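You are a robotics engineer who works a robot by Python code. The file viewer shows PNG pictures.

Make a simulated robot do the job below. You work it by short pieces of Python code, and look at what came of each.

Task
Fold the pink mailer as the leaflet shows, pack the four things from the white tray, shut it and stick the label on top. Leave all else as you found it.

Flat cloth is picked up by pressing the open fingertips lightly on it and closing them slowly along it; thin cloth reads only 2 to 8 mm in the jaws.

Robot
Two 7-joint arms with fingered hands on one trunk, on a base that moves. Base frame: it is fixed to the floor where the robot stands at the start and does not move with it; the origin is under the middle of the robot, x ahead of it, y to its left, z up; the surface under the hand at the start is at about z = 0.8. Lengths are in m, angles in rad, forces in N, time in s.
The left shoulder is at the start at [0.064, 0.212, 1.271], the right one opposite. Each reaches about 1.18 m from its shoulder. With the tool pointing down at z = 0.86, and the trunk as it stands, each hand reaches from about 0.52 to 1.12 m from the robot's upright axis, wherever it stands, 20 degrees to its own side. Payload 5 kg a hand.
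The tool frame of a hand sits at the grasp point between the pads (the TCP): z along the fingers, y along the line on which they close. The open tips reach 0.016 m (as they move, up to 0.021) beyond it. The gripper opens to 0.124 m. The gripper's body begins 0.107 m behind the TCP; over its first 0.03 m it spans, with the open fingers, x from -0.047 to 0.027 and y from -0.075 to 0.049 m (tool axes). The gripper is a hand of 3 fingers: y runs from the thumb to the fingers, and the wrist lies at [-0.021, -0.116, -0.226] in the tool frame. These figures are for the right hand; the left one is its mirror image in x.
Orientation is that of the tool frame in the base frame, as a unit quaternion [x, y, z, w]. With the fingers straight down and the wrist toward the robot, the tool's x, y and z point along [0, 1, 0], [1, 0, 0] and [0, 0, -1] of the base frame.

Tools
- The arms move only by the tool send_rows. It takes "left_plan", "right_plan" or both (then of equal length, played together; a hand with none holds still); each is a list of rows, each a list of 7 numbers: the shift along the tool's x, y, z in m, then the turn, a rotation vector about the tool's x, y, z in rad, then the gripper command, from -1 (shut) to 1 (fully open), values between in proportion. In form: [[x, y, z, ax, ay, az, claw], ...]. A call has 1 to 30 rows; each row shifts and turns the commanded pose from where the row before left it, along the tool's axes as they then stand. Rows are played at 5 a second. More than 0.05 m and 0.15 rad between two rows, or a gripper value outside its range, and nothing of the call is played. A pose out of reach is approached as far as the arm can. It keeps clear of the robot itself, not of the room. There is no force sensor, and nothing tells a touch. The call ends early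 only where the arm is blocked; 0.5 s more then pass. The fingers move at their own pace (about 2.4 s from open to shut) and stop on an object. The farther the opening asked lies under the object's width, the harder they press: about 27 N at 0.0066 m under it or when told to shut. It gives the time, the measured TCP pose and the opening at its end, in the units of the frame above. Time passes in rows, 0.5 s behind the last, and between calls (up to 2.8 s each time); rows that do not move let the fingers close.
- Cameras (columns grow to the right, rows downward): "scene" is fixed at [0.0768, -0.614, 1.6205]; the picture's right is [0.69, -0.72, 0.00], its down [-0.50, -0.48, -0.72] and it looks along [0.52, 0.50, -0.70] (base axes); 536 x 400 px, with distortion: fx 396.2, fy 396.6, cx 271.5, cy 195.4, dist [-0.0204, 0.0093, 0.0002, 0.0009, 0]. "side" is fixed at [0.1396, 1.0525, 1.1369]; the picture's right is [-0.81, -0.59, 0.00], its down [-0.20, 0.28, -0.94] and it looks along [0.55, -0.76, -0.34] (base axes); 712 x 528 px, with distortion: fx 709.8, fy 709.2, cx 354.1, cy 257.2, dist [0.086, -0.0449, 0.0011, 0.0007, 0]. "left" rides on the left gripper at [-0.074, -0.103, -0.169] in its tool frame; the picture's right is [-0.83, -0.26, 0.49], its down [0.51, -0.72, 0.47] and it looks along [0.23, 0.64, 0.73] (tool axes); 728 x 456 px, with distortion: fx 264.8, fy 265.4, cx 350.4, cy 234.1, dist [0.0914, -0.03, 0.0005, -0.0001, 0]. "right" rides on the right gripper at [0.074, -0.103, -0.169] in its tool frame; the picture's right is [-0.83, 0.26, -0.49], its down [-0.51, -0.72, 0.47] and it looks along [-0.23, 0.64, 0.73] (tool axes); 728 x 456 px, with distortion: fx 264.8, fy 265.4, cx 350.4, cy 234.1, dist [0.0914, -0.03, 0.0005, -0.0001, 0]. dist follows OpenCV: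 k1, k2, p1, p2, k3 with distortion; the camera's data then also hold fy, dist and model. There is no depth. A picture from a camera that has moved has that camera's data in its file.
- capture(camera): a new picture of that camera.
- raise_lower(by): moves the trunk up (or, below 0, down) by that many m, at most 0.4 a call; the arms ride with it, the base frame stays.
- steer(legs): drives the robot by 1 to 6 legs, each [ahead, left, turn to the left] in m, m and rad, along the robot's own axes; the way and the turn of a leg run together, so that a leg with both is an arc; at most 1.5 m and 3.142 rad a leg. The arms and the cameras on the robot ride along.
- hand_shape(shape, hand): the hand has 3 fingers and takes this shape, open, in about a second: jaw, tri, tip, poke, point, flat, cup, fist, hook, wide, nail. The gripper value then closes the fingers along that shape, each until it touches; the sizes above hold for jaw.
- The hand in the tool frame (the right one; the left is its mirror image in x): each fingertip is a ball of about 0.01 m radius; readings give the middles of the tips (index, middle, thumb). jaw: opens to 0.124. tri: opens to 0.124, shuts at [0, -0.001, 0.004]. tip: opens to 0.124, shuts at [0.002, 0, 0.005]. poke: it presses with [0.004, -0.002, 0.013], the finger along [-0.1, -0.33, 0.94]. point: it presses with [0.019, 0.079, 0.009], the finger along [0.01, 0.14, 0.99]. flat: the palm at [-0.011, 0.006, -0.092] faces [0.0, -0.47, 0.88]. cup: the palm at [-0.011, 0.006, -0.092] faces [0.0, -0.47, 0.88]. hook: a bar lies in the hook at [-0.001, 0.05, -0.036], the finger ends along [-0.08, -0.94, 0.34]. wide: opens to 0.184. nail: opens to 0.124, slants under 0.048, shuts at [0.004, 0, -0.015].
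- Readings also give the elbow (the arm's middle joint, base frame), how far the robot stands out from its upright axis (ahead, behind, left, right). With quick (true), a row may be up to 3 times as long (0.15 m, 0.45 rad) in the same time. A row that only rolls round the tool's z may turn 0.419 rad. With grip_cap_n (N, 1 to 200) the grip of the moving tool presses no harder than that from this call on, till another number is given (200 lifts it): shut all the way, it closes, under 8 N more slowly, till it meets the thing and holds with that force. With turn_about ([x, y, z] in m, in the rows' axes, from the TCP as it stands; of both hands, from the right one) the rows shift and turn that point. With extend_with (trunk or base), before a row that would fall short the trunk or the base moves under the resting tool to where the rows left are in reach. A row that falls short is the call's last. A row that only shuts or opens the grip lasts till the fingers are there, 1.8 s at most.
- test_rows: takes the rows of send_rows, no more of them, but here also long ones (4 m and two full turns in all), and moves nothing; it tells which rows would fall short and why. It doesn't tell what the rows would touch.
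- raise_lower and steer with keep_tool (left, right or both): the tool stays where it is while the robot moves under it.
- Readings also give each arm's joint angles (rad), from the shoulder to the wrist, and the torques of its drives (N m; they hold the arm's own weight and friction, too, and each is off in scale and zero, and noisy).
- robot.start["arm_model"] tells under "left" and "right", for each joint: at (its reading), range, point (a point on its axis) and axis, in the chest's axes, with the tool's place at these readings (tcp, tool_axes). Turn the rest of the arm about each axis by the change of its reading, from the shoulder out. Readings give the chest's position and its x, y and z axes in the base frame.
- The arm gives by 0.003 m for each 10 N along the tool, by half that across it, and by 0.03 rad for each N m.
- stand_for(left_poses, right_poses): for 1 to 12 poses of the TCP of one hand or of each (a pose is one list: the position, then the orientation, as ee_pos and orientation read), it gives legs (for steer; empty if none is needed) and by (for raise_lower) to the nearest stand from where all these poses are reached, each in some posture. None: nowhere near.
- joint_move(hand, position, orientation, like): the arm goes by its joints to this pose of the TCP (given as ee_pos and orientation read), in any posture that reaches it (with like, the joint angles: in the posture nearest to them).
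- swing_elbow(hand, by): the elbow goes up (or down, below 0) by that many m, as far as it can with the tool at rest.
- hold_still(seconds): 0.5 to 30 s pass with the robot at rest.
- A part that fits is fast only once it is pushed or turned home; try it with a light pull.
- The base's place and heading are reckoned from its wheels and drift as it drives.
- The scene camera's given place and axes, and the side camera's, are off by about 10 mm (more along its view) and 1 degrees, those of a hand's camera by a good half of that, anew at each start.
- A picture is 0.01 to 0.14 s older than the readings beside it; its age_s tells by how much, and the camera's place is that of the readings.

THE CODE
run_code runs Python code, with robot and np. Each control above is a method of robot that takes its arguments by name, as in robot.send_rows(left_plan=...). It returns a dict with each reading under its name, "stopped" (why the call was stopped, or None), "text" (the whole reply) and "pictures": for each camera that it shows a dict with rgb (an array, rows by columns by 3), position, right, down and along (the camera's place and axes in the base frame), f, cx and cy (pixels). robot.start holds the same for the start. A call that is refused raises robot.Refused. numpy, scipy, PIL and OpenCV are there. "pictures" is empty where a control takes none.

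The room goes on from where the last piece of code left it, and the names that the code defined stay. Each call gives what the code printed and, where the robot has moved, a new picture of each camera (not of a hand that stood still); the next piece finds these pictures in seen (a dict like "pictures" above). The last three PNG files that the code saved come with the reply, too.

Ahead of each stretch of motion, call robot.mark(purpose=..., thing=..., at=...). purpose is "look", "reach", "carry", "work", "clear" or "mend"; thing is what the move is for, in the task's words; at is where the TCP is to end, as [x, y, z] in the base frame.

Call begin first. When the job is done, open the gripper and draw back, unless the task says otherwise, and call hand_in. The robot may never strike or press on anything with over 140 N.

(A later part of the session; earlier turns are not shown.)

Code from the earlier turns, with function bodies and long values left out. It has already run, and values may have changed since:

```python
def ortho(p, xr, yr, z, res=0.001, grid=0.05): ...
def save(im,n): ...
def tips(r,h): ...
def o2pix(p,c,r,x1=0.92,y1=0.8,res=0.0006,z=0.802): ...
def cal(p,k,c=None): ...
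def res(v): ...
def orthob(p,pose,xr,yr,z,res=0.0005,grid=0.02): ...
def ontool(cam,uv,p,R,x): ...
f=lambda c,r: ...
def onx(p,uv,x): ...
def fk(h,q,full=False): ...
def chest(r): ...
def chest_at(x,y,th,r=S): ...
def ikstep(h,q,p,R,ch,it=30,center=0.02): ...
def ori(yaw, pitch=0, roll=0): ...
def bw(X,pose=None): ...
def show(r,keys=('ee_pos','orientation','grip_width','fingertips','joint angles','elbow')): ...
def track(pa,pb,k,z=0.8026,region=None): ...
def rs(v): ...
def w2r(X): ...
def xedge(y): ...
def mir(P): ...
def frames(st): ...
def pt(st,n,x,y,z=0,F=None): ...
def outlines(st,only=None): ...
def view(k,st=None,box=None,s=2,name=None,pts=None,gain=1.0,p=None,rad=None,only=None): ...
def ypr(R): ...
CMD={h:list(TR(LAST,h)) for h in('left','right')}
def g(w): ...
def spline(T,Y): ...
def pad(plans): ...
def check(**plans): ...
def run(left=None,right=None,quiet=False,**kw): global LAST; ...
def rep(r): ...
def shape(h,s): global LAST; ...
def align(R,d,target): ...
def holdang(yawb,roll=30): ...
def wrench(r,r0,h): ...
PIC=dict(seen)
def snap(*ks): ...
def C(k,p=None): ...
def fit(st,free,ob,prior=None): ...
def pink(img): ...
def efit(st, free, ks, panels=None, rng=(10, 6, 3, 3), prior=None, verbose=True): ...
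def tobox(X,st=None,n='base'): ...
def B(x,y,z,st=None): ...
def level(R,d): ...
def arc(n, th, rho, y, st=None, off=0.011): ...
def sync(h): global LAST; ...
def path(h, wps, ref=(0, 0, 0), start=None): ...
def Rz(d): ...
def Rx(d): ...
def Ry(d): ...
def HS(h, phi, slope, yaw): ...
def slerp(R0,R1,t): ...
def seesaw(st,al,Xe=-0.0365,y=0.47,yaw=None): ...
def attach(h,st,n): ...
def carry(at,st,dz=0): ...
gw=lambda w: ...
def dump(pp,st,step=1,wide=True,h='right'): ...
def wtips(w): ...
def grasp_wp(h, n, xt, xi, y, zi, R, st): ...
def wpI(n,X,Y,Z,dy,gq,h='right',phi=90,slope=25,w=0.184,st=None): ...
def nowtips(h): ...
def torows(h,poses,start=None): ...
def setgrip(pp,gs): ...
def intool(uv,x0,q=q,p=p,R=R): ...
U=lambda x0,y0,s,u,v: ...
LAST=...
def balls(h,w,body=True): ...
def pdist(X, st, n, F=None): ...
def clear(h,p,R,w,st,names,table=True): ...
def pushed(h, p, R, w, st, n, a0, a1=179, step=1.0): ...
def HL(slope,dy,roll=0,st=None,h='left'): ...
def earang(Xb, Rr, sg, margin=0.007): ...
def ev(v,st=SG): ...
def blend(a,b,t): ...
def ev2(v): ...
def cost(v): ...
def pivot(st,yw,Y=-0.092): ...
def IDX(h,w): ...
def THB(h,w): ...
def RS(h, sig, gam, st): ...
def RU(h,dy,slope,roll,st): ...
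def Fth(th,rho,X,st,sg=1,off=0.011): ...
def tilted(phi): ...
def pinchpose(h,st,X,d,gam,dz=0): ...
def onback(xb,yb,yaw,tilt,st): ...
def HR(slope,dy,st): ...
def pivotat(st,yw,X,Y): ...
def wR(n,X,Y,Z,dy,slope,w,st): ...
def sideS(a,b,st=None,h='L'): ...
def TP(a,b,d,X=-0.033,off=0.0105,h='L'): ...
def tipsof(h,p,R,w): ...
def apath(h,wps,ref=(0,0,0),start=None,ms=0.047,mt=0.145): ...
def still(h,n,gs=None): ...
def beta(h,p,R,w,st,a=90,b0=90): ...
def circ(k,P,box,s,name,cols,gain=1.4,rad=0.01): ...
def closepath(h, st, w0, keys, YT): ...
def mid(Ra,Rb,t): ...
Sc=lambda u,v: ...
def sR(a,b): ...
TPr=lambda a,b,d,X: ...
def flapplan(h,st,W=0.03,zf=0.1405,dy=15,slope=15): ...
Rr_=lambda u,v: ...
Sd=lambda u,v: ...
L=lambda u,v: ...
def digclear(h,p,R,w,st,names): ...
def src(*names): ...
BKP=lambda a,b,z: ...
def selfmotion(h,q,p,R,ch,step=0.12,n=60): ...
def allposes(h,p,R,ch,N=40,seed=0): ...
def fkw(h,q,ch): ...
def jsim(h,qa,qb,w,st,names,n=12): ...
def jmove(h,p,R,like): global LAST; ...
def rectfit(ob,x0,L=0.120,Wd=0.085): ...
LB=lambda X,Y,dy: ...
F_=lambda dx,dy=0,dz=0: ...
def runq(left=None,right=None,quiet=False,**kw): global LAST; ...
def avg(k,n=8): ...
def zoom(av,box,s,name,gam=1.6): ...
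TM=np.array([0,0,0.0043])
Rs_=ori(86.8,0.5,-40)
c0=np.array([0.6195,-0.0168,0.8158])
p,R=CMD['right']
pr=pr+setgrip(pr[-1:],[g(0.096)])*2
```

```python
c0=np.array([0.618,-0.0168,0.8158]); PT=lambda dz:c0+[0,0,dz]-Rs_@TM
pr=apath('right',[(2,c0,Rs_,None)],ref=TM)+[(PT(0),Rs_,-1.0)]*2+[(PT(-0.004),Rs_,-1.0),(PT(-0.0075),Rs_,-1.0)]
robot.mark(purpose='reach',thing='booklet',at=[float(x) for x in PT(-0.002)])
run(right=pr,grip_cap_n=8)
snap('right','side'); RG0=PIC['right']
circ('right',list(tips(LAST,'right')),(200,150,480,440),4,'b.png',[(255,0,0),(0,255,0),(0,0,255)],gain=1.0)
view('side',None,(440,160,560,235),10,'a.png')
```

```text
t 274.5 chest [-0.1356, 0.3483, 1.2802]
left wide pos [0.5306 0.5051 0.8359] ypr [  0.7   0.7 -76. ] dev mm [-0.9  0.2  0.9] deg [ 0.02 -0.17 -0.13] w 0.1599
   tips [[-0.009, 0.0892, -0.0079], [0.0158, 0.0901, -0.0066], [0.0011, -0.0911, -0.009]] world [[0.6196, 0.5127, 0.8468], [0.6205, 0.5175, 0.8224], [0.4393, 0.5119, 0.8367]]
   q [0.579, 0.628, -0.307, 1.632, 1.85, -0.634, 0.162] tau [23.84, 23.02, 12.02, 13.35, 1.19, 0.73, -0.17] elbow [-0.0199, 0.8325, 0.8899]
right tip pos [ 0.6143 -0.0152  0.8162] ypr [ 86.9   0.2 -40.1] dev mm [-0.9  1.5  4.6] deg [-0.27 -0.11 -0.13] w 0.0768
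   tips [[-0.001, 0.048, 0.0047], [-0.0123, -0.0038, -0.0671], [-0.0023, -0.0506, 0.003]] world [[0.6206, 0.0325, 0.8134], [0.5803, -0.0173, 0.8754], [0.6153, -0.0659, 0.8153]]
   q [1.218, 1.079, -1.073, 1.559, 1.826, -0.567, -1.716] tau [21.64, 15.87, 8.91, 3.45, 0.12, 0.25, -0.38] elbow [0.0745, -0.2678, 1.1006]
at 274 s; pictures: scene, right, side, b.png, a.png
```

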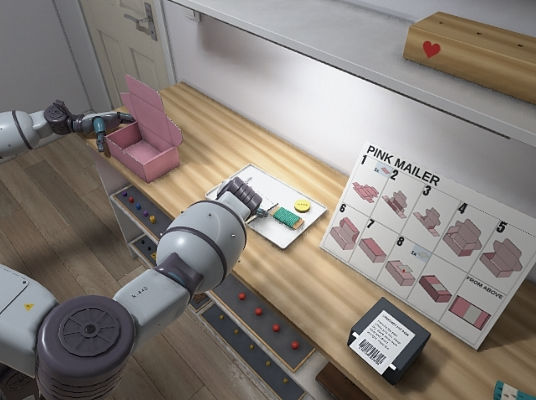

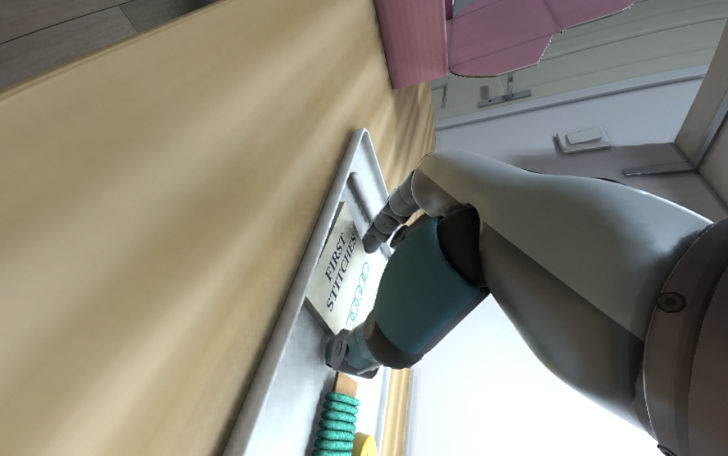

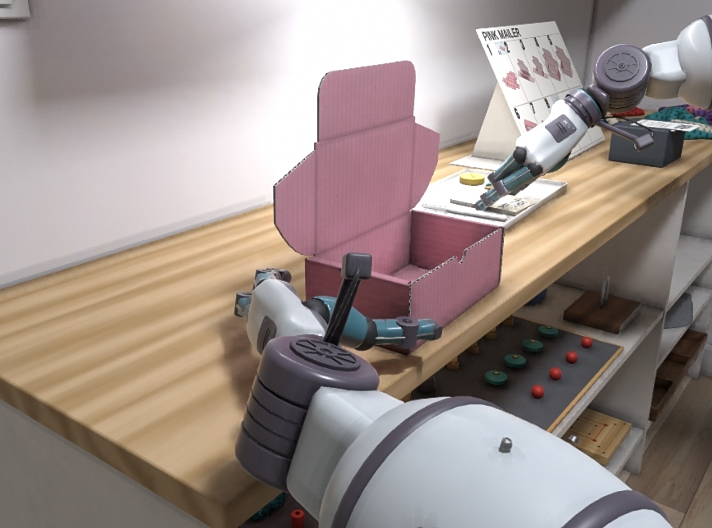

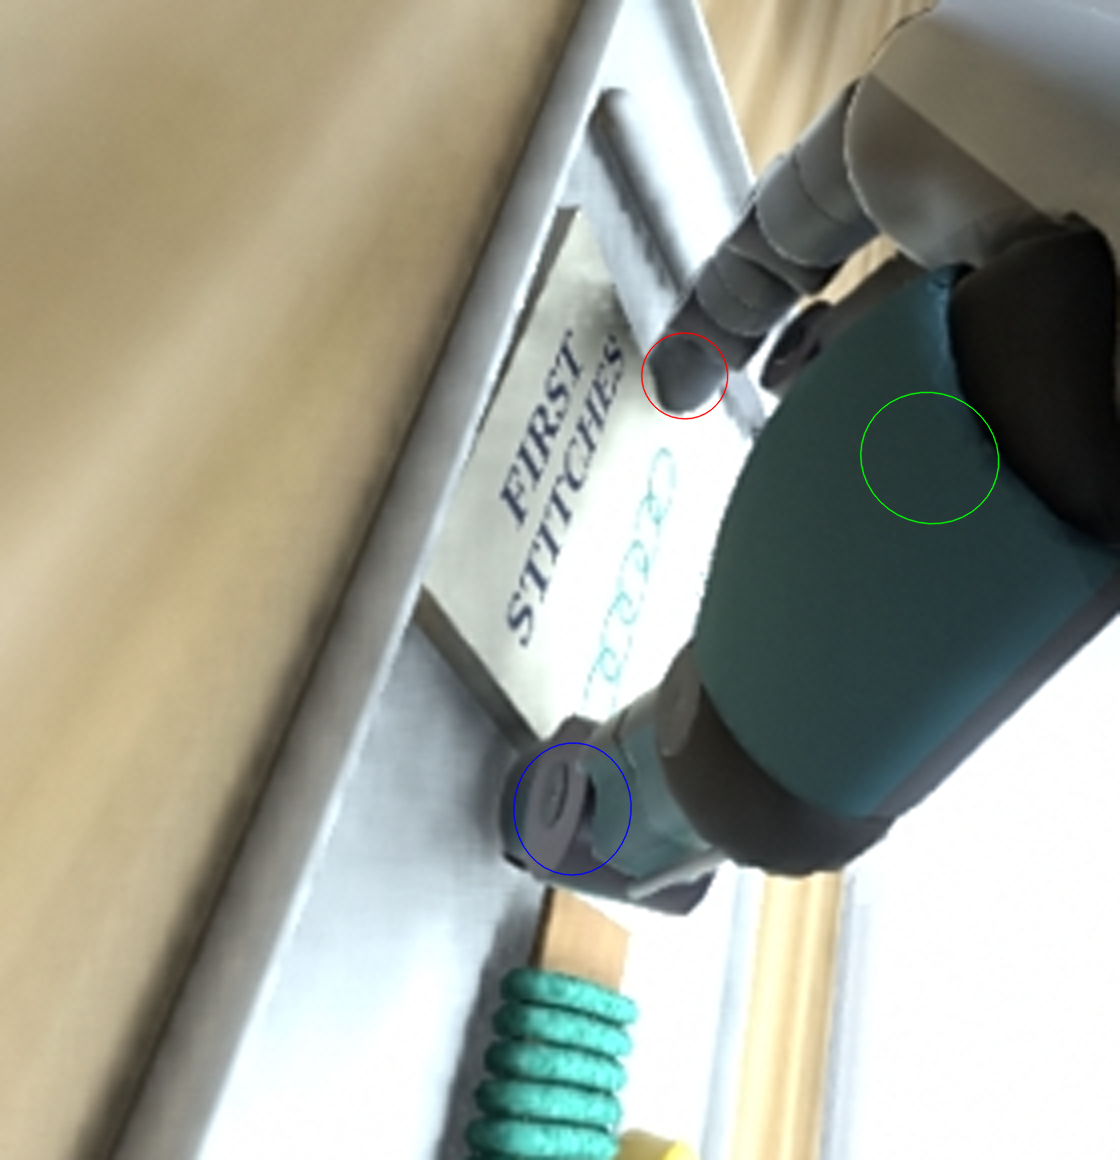

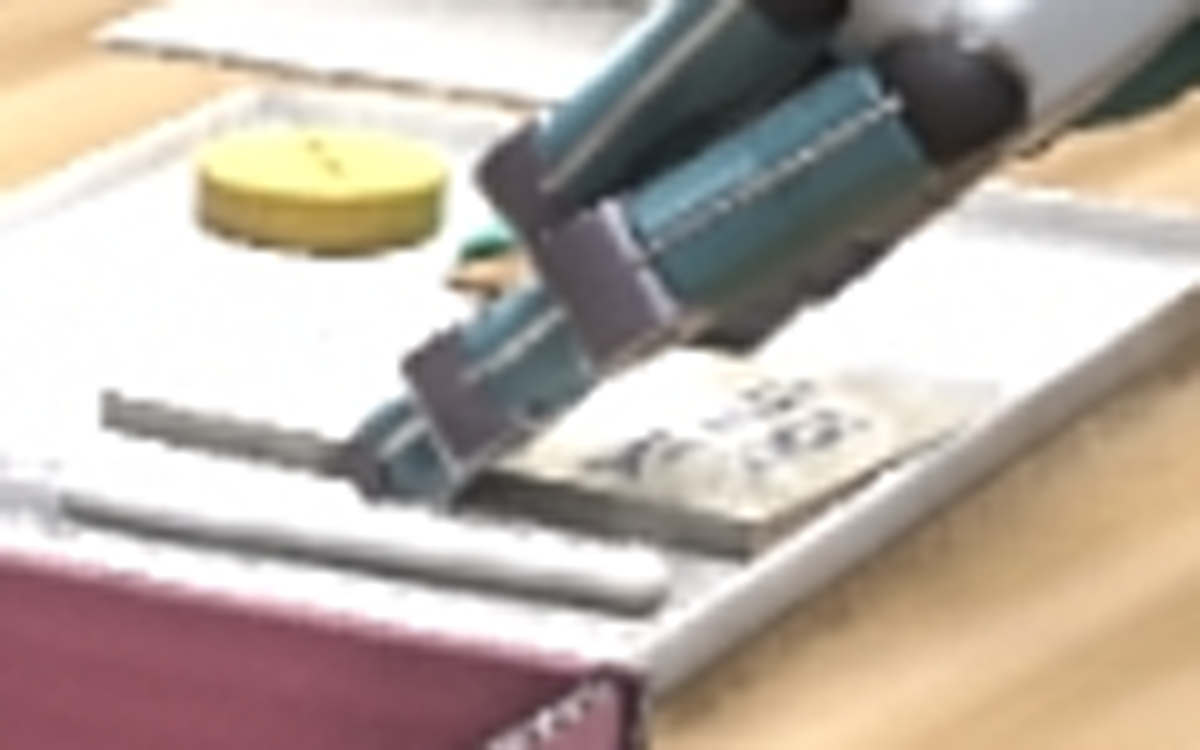

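```python
pr=[(PT(-0.0035),Rs_,-1.0),(PT(-0.002),Rs_,-1.0),(PT(0.001),Rs_,-1.0),(PT(0.008)+[0.002,0,0],Rs_,-1.0),(PT(0.016)+[0.004,0.001,0],Rs_,-1.0)]
robot.mark(purpose='carry',thing='booklet',at=[0.652,0.094,0.829])
run(right=pr)
snap('right','side'); RG1=PIC['right']
circ('right',list(tips(LAST,'right')),(200,150,480,440),4,'b.png',[(255,0,0),(0,255,0),(0,0,255)],gain=1.0)
view('side',None,(440,150,560,235),10,'a.png')
```

```text
t 276.0 chest [-0.1343, 0.3475, 1.2791]
left wide pos [0.5314 0.5048 0.8357] ypr [  1.2   0.2 -75.9] dev mm [-0.1 -0.1  0.7] deg [ 0.14 -0.05 -0.12] w 0.1599
   tips [[-0.009, 0.0892, -0.0079], [0.0158, 0.0901, -0.0066], [0.0011, -0.0911, -0.009]] world [[0.6204, 0.5124, 0.8464], [0.6212, 0.5172, 0.8221], [0.4401, 0.5116, 0.8367]]
   q [0.579, 0.628, -0.307, 1.634, 1.848, -0.634, 0.164] tau [23.8, 23.25, 11.95, 13.68, 1.06, 0.79, -0.19] elbow [-0.0173, 0.8298, 0.8904]
right tip pos [ 0.6186 -0.0157  0.8358] ypr [ 87.    0.5 -39.8] dev mm [-0.6 -0.   0.7] deg [-0.01  0.24  0.21] w 0.0523
   tips [[0.0, 0.0348, 0.0045], [-0.0122, -0.0037, -0.0619], [0.0001, -0.0372, 0.0031]] world [[0.6231, 0.0189, 0.8326], [0.5882, -0.0183, 0.8912], [0.6188, -0.0529, 0.8331]]
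   q [1.241, 1.08, -1.065, 1.566, 1.815, -0.599, -1.688] tau [31.01, 15.08, 13.94, 5.18, 0.96, 1.61, -0.45] elbow [0.0756, -0.2713, 1.1125]
at 276 s; pictures: scene, right, side, b.png, a.png
```

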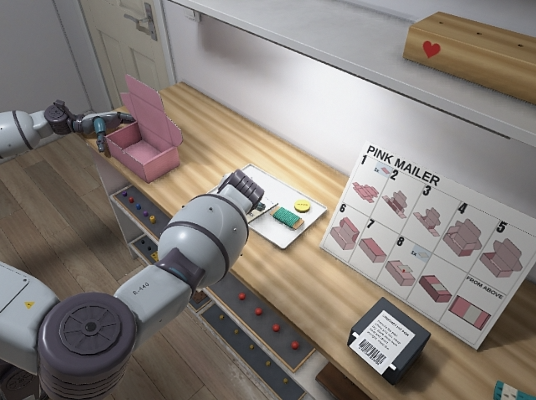

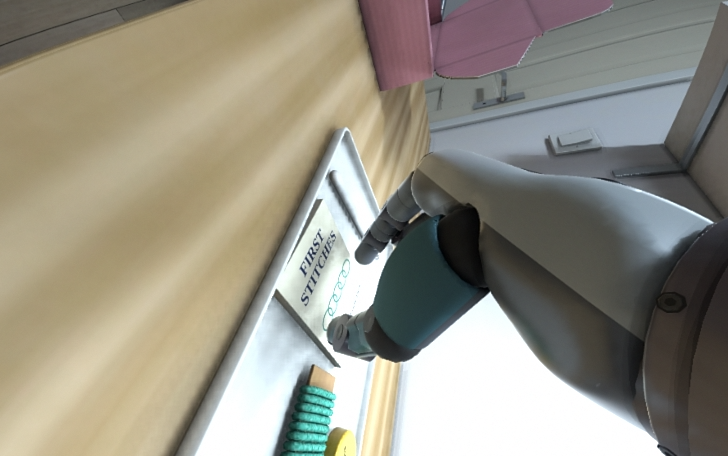

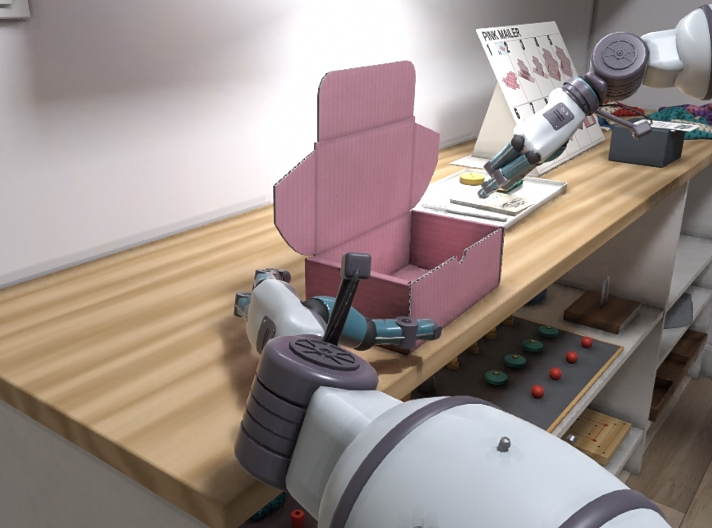

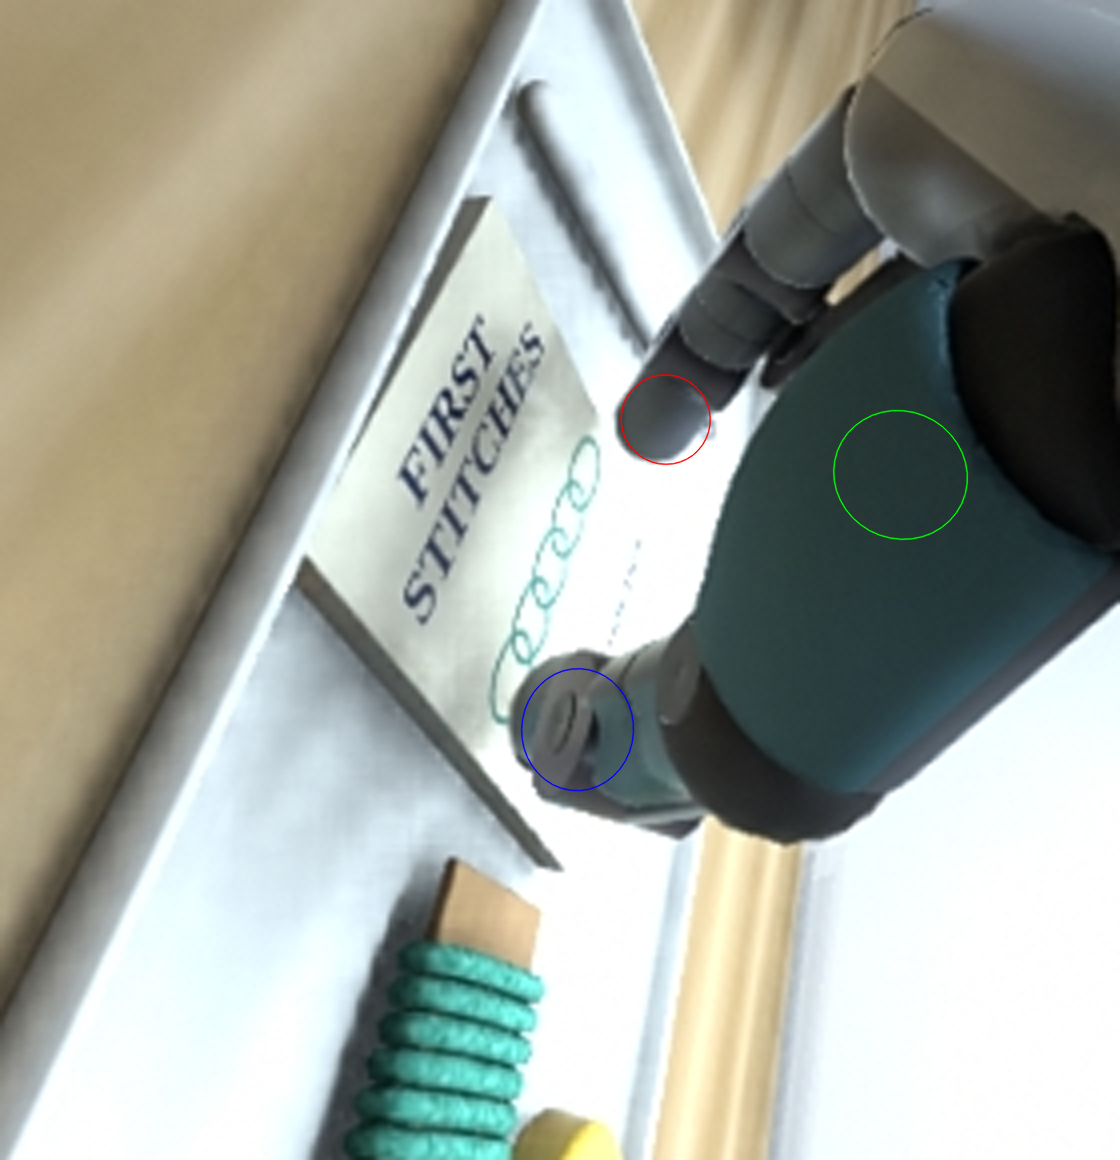

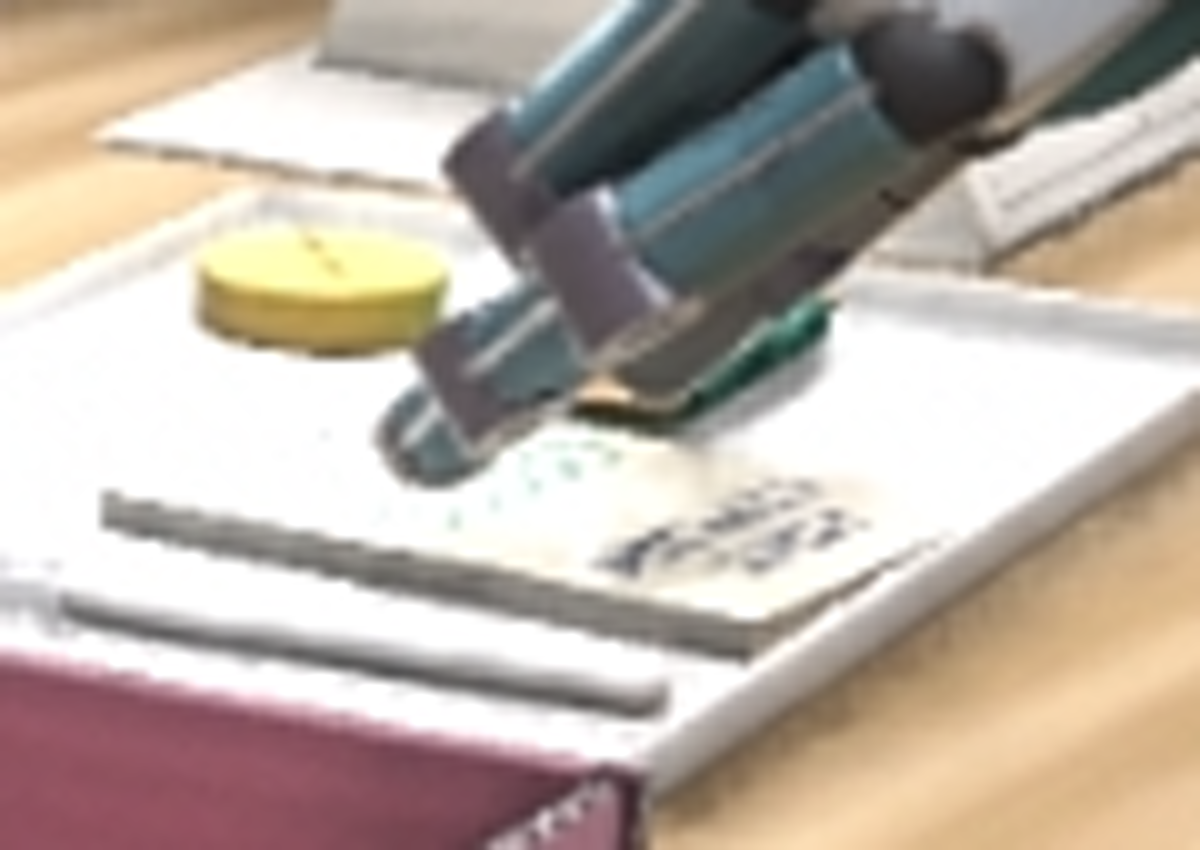

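```python
c0=np.array([0.618,-0.0172,0.8158]); p,R=CMD['right']
robot.mark(purpose='mend',thing='booklet',at=[float(x) for x in PT(-0.004)])
run(right=[(p,R,g(0.097))],quiet=True,grip_cap_n=25); print(LAST['right_grip_width'],LAST['right_fingertips'],LAST['right_joint torques'])
if LAST['right_grip_width']<0.093: run(right=[(p,R,g(0.097))]*2,quiet=True); print(LAST['right_grip_width'],LAST['right_fingertips'])
pr=apath('right',[(2,c0+[0,0,0.002],Rs_,None),(2,c0+[0,0,-0.0055],Rs_,None)],ref=TM)
run(right=pr)
snap('right','side'); RG0=PIC['right']
circ('right',list(tips(LAST,'right')),(200,150,480,440),4,'b.png',[(255,0,0),(0,255,0),(0,0,255)],gain=1.0)
view('side',None,(440,160,560,235),10,'a.png')
```

```text
0.0975 [[0.0, 0.0581, 0.0049], [-0.0122, -0.0046, -0.0573], [0.0, -0.06, 0.0041]] [29.98, 15.3, 13.78, 5.68, 0.78, 1.32, -0.5]
t 278.6 chest [-0.1348, 0.3478, 1.2792]
left wide pos [0.5309 0.5049 0.8356] ypr [  1.4  -0.  -75.9] dev mm [-0.6 -0.   0.6] deg [ 0.07  0.01 -0.17] w 0.1599
   tips [[-0.009, 0.0892, -0.0079], [0.0158, 0.0901, -0.0066], [0.0011, -0.0911, -0.009]] world [[0.62, 0.5124, 0.8462], [0.6207, 0.5172, 0.8219], [0.4396, 0.5118, 0.8367]]
   q [0.579, 0.628, -0.307, 1.634, 1.848, -0.634, 0.162] tau [23.45, 22.37, 11.87, 13.44, 1.27, 0.87, -0.24] elbow [-0.0224, 0.8297, 0.885]
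right tip pos [ 0.6145 -0.0173  0.8164] ypr [ 87.1   0.3 -40.1] dev mm [-0.7 -0.2  2.8] deg [-0.13 -0.12  0.17] w 0.0977
   tips [[-0.0017, 0.058, 0.0051], [-0.0122, -0.0046, -0.0573], [-0.0024, -0.0596, 0.004]] world [[0.6218, 0.0404, 0.8139], [0.5867, -0.0208, 0.8681], [0.6161, -0.077, 0.8146]]
   q [1.208, 1.075, -1.056, 1.557, 1.82, -0.576, -1.717] tau [24.37, 16.19, 9.84, 4.11, 0.53, 0.76, -0.14] elbow [0.0732, -0.2717, 1.104]
at 279 s; pictures: scene, right, side, b.png, a.png
```

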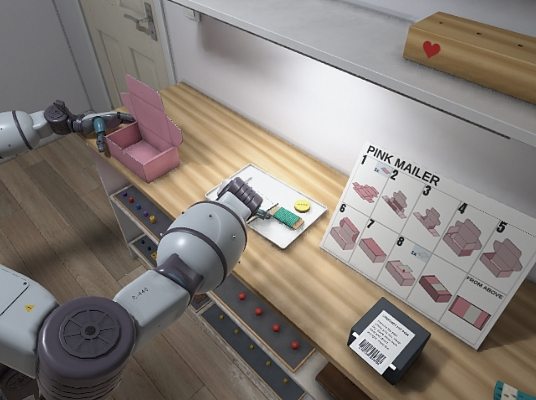

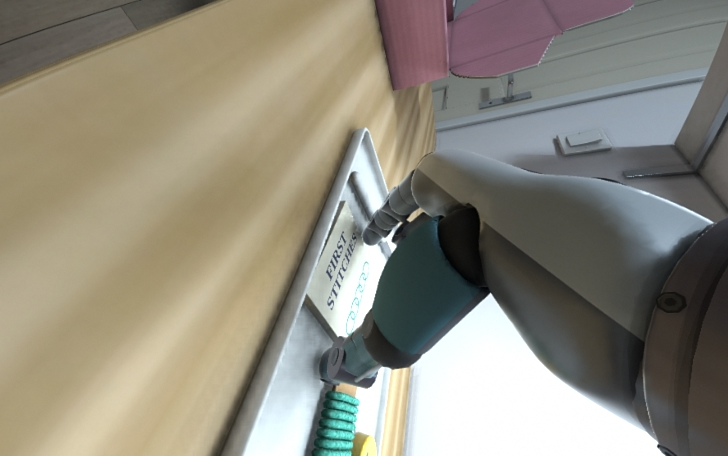

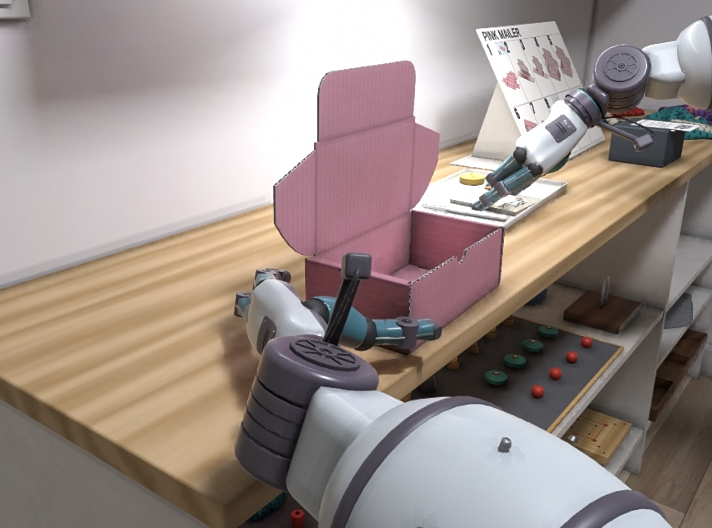

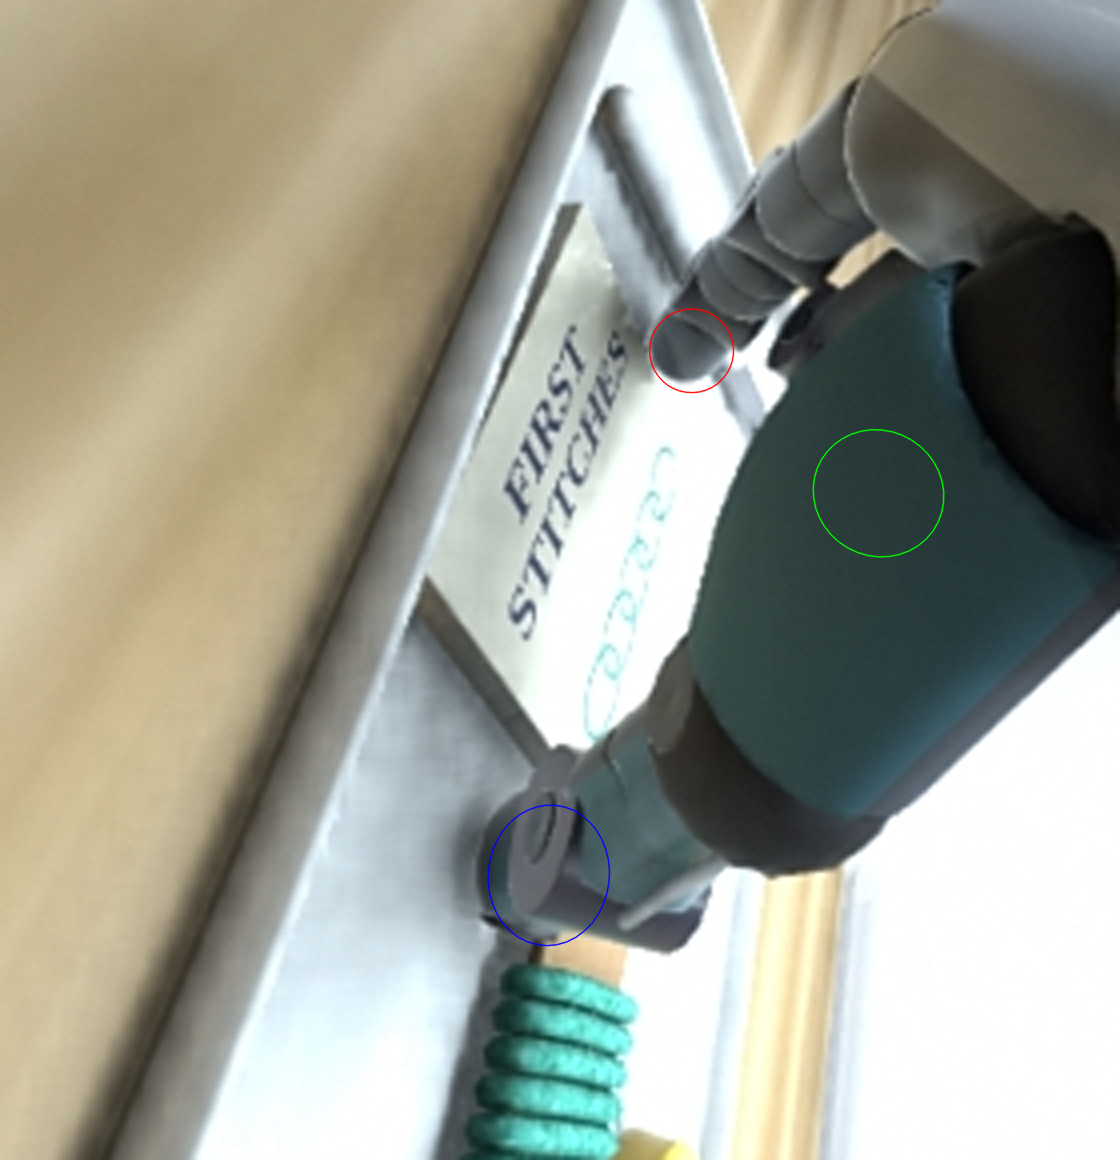

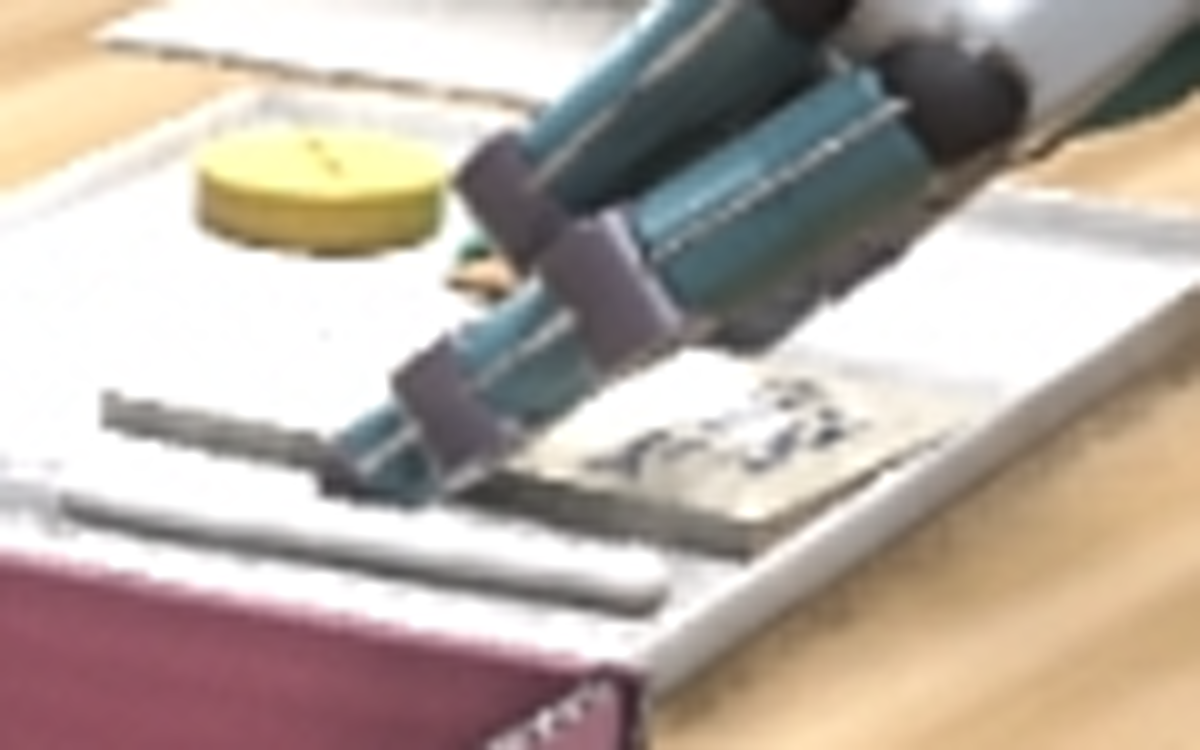

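```python
robot.mark(purpose='reach',thing='booklet',at=[float(x) for x in PT(-0.0028)])
run(right=[(PT(-0.0012),Rs_,g(0.097)),(PT(-0.0012),Rs_,g(0.088)),(PT(-0.0012),Rs_,g(0.088)),(PT(-0.003),Rs_,g(0.088)),(PT(-0.003),Rs_,-1.0),(PT(-0.003),Rs_,-1.0),(PT(-0.003),Rs_,-1.0)],grip_cap_n=25)
snap('right','side'); RG0=PIC['right']
circ('right',list(tips(LAST,'right')),(260,190,440,420),6,'b.png',[(255,0,0),(0,255,0),(0,0,255)],gain=1.0)
view('side',None,(440,160,560,235),10,'a.png')
```

```text
t 280.7 chest [-0.1355, 0.3484, 1.278]
left wide pos [0.5307 0.5049 0.8356] ypr [  1.4  -0.  -75.9] dev mm [-0.8 -0.   0.6] deg [ 0.07  0.01 -0.17] w 0.1599
   tips [[-0.009, 0.0892, -0.0079], [0.0158, 0.0901, -0.0066], [0.0011, -0.0911, -0.009]] world [[0.6198, 0.5124, 0.8462], [0.6205, 0.5172, 0.8219], [0.4394, 0.5118, 0.8367]]
   q [0.581, 0.63, -0.307, 1.635, 1.848, -0.632, 0.166] tau [24.84, 23.72, 11.83, 14.26, 1.18, 0.91, -0.13] elbow [-0.0191, 0.8344, 0.8844]
right tip pos [ 0.6157 -0.0174  0.8221] ypr [ 86.7   0.7 -40.2] dev mm [ 0.5 -0.3  6. ] deg [ 0.16 -0.23  0.03] w 0.0549
   tips [[0.0001, 0.0381, 0.0048], [-0.0127, -0.0028, -0.0693], [-0.003, -0.0375, 0.0029]] world [[0.6206, 0.0205, 0.8187], [0.5805, -0.019, 0.8832], [0.618, -0.0551, 0.8215]]
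   q [1.232, 1.086, -1.08, 1.562, 1.843, -0.567, -1.721] tau [20.95, 14.64, 8.14, 2.62, 0.2, -0.13, -0.21] elbow [0.0772, -0.2721, 1.1101]
at 281 s; pictures: scene, right, side, b.png, a.png
```

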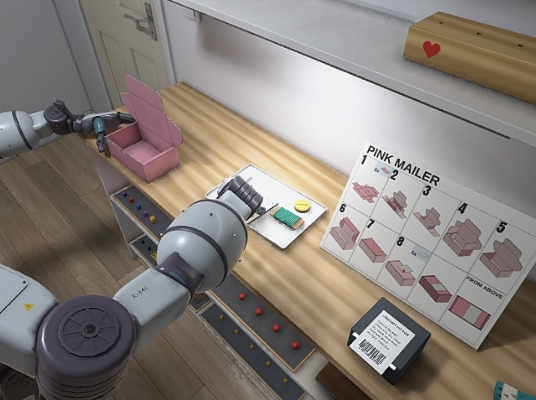

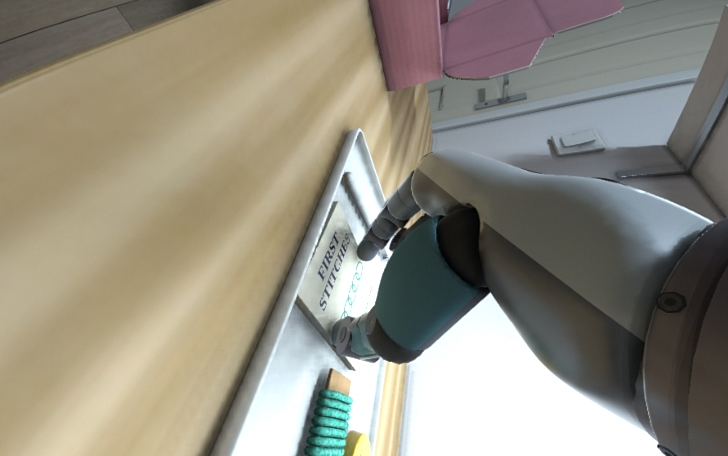

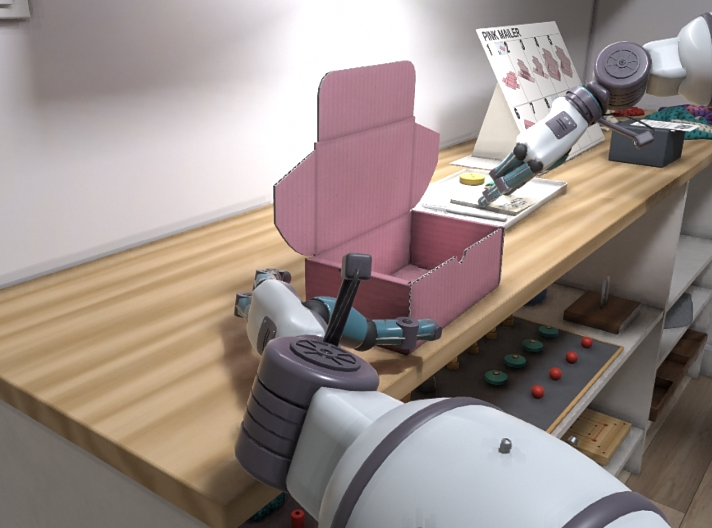

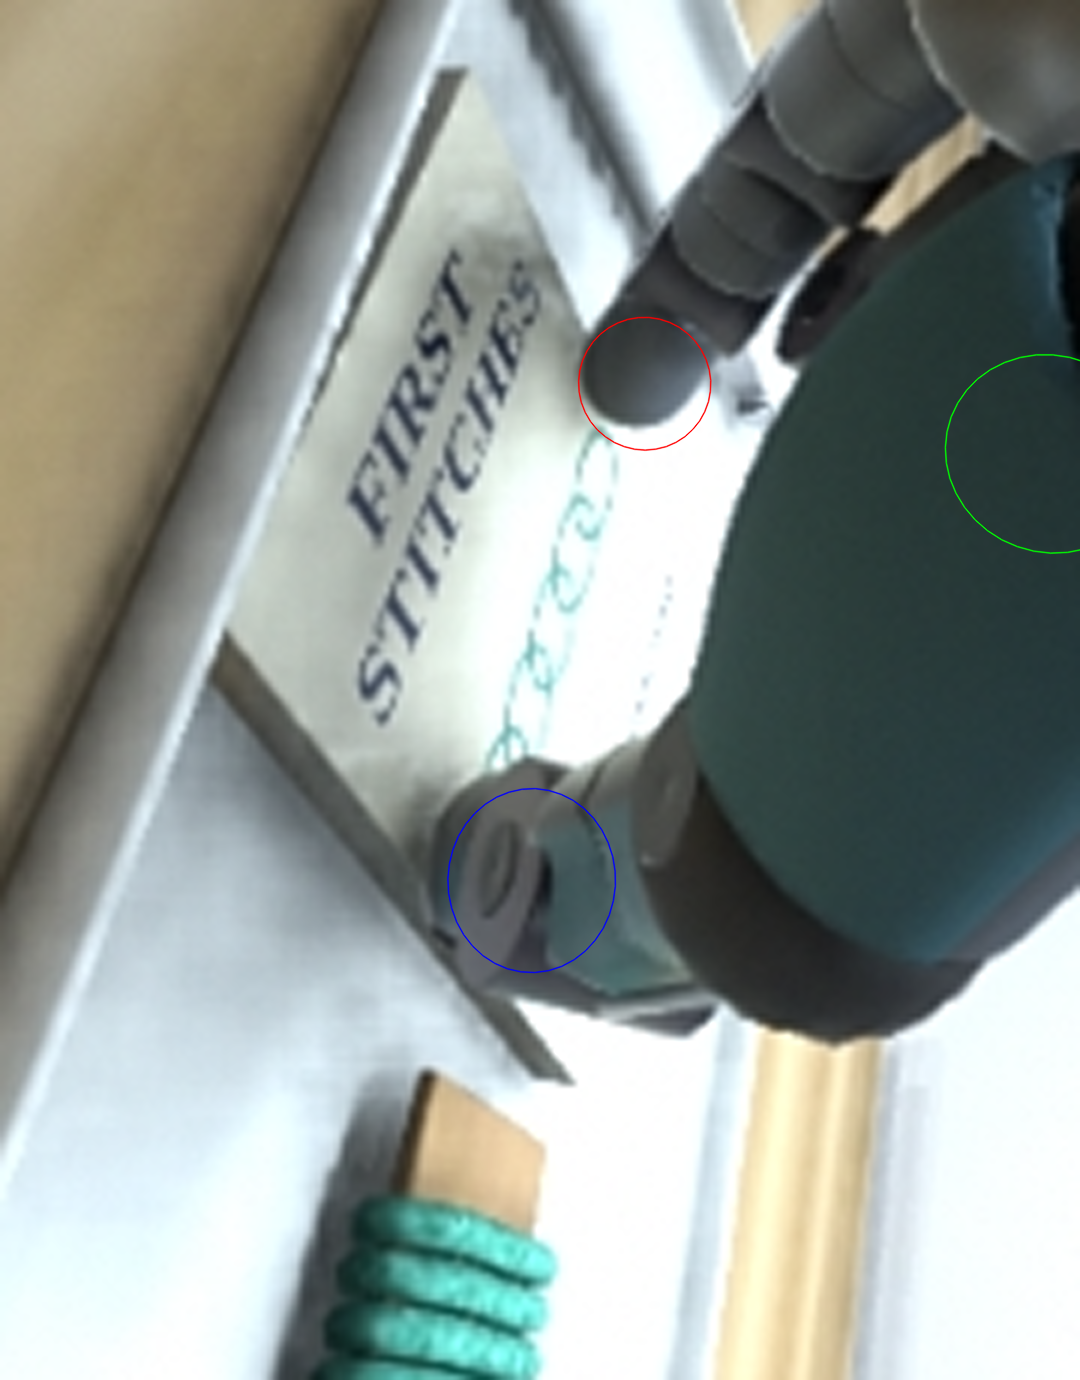

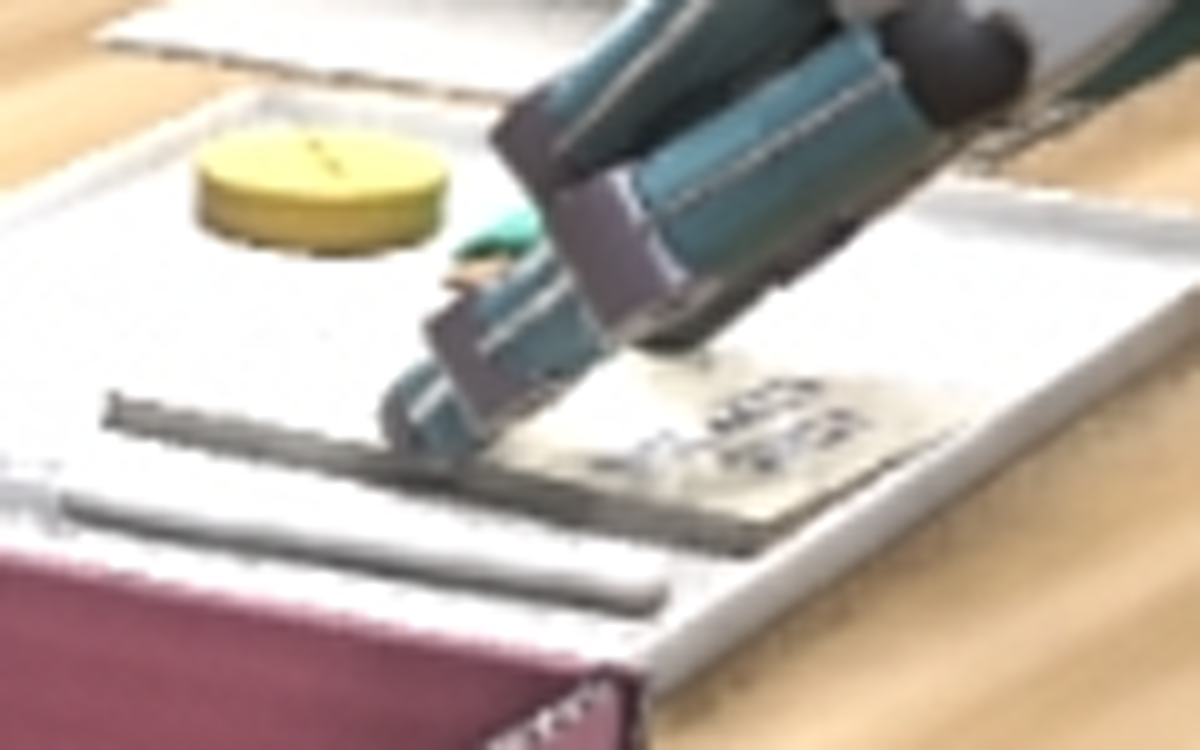

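```python
T_=nowtips('right'); print(T_); sp=float(np.linalg.norm(T_[0]-T_[2])); print(sp)
gq=g(max(sp-0.019,0.01))
pr=apath('right',[(1,c0+[0,0,0.0015],Rs_,gq),(4,c0+[0.033,0.001,0.0015],Rs_,gq)],ref=TM,start=(*CMD['right'],gq))
robot.mark(purpose='mend',thing='booklet',at=[float(x) for x in pr[-1][0]])
run(right=pr)
snap(); save(ortho(C('right'),(0.53,0.80),(-0.22,0.16),0.81,res=0.0004),'c.png'); view('side',None,(420,160,580,235),8,'a.png')
```

```text
[[ 0.62   0.021  0.812]
 [ 0.579 -0.018  0.877]
 [ 0.617 -0.055  0.815]]
0.07611832893594025
t 282.2 chest [-0.135, 0.3481, 1.278]
left wide pos [0.5311 0.5048 0.8359] ypr [  1.2   0.2 -75.9] dev mm [-0.4 -0.1  0.9] deg [ 0.14 -0.05 -0.12] w 0.1599
   tips [[-0.009, 0.0892, -0.0079], [0.0158, 0.0901, -0.0066], [0.0011, -0.0911, -0.009]] world [[0.6201, 0.5124, 0.8466], [0.6209, 0.5172, 0.8223], [0.4398, 0.5116, 0.8369]]
   q [0.581, 0.63, -0.307, 1.637, 1.848, -0.632, 0.166] tau [23.1, 23.32, 12.09, 13.01, 1.25, 0.76, -0.24] elbow [-0.0191, 0.8344, 0.8844]
right tip pos [ 0.649  -0.0141  0.8243] ypr [ 87.2   0.3 -40. ] dev mm [0.8 2.  3.7] deg [-0.17 -0.01  0.27] w 0.0577
   tips [[0.0001, 0.0381, 0.0048], [-0.0121, -0.0039, -0.0569], [-0.0012, -0.0399, 0.0041]] world [[0.6537, 0.0238, 0.8207], [0.6215, -0.0169, 0.8756], [0.6507, -0.0541, 0.8218]]
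   q [1.265, 1.019, -1.066, 1.471, 1.836, -0.621, -1.74] tau [28.49, 14.23, 9.77, 4.61, 0.7, 0.96, -0.27] elbow [0.0989, -0.2559, 1.0982]
at 282 s; pictures: scene, right, side, c.png, a.png
```

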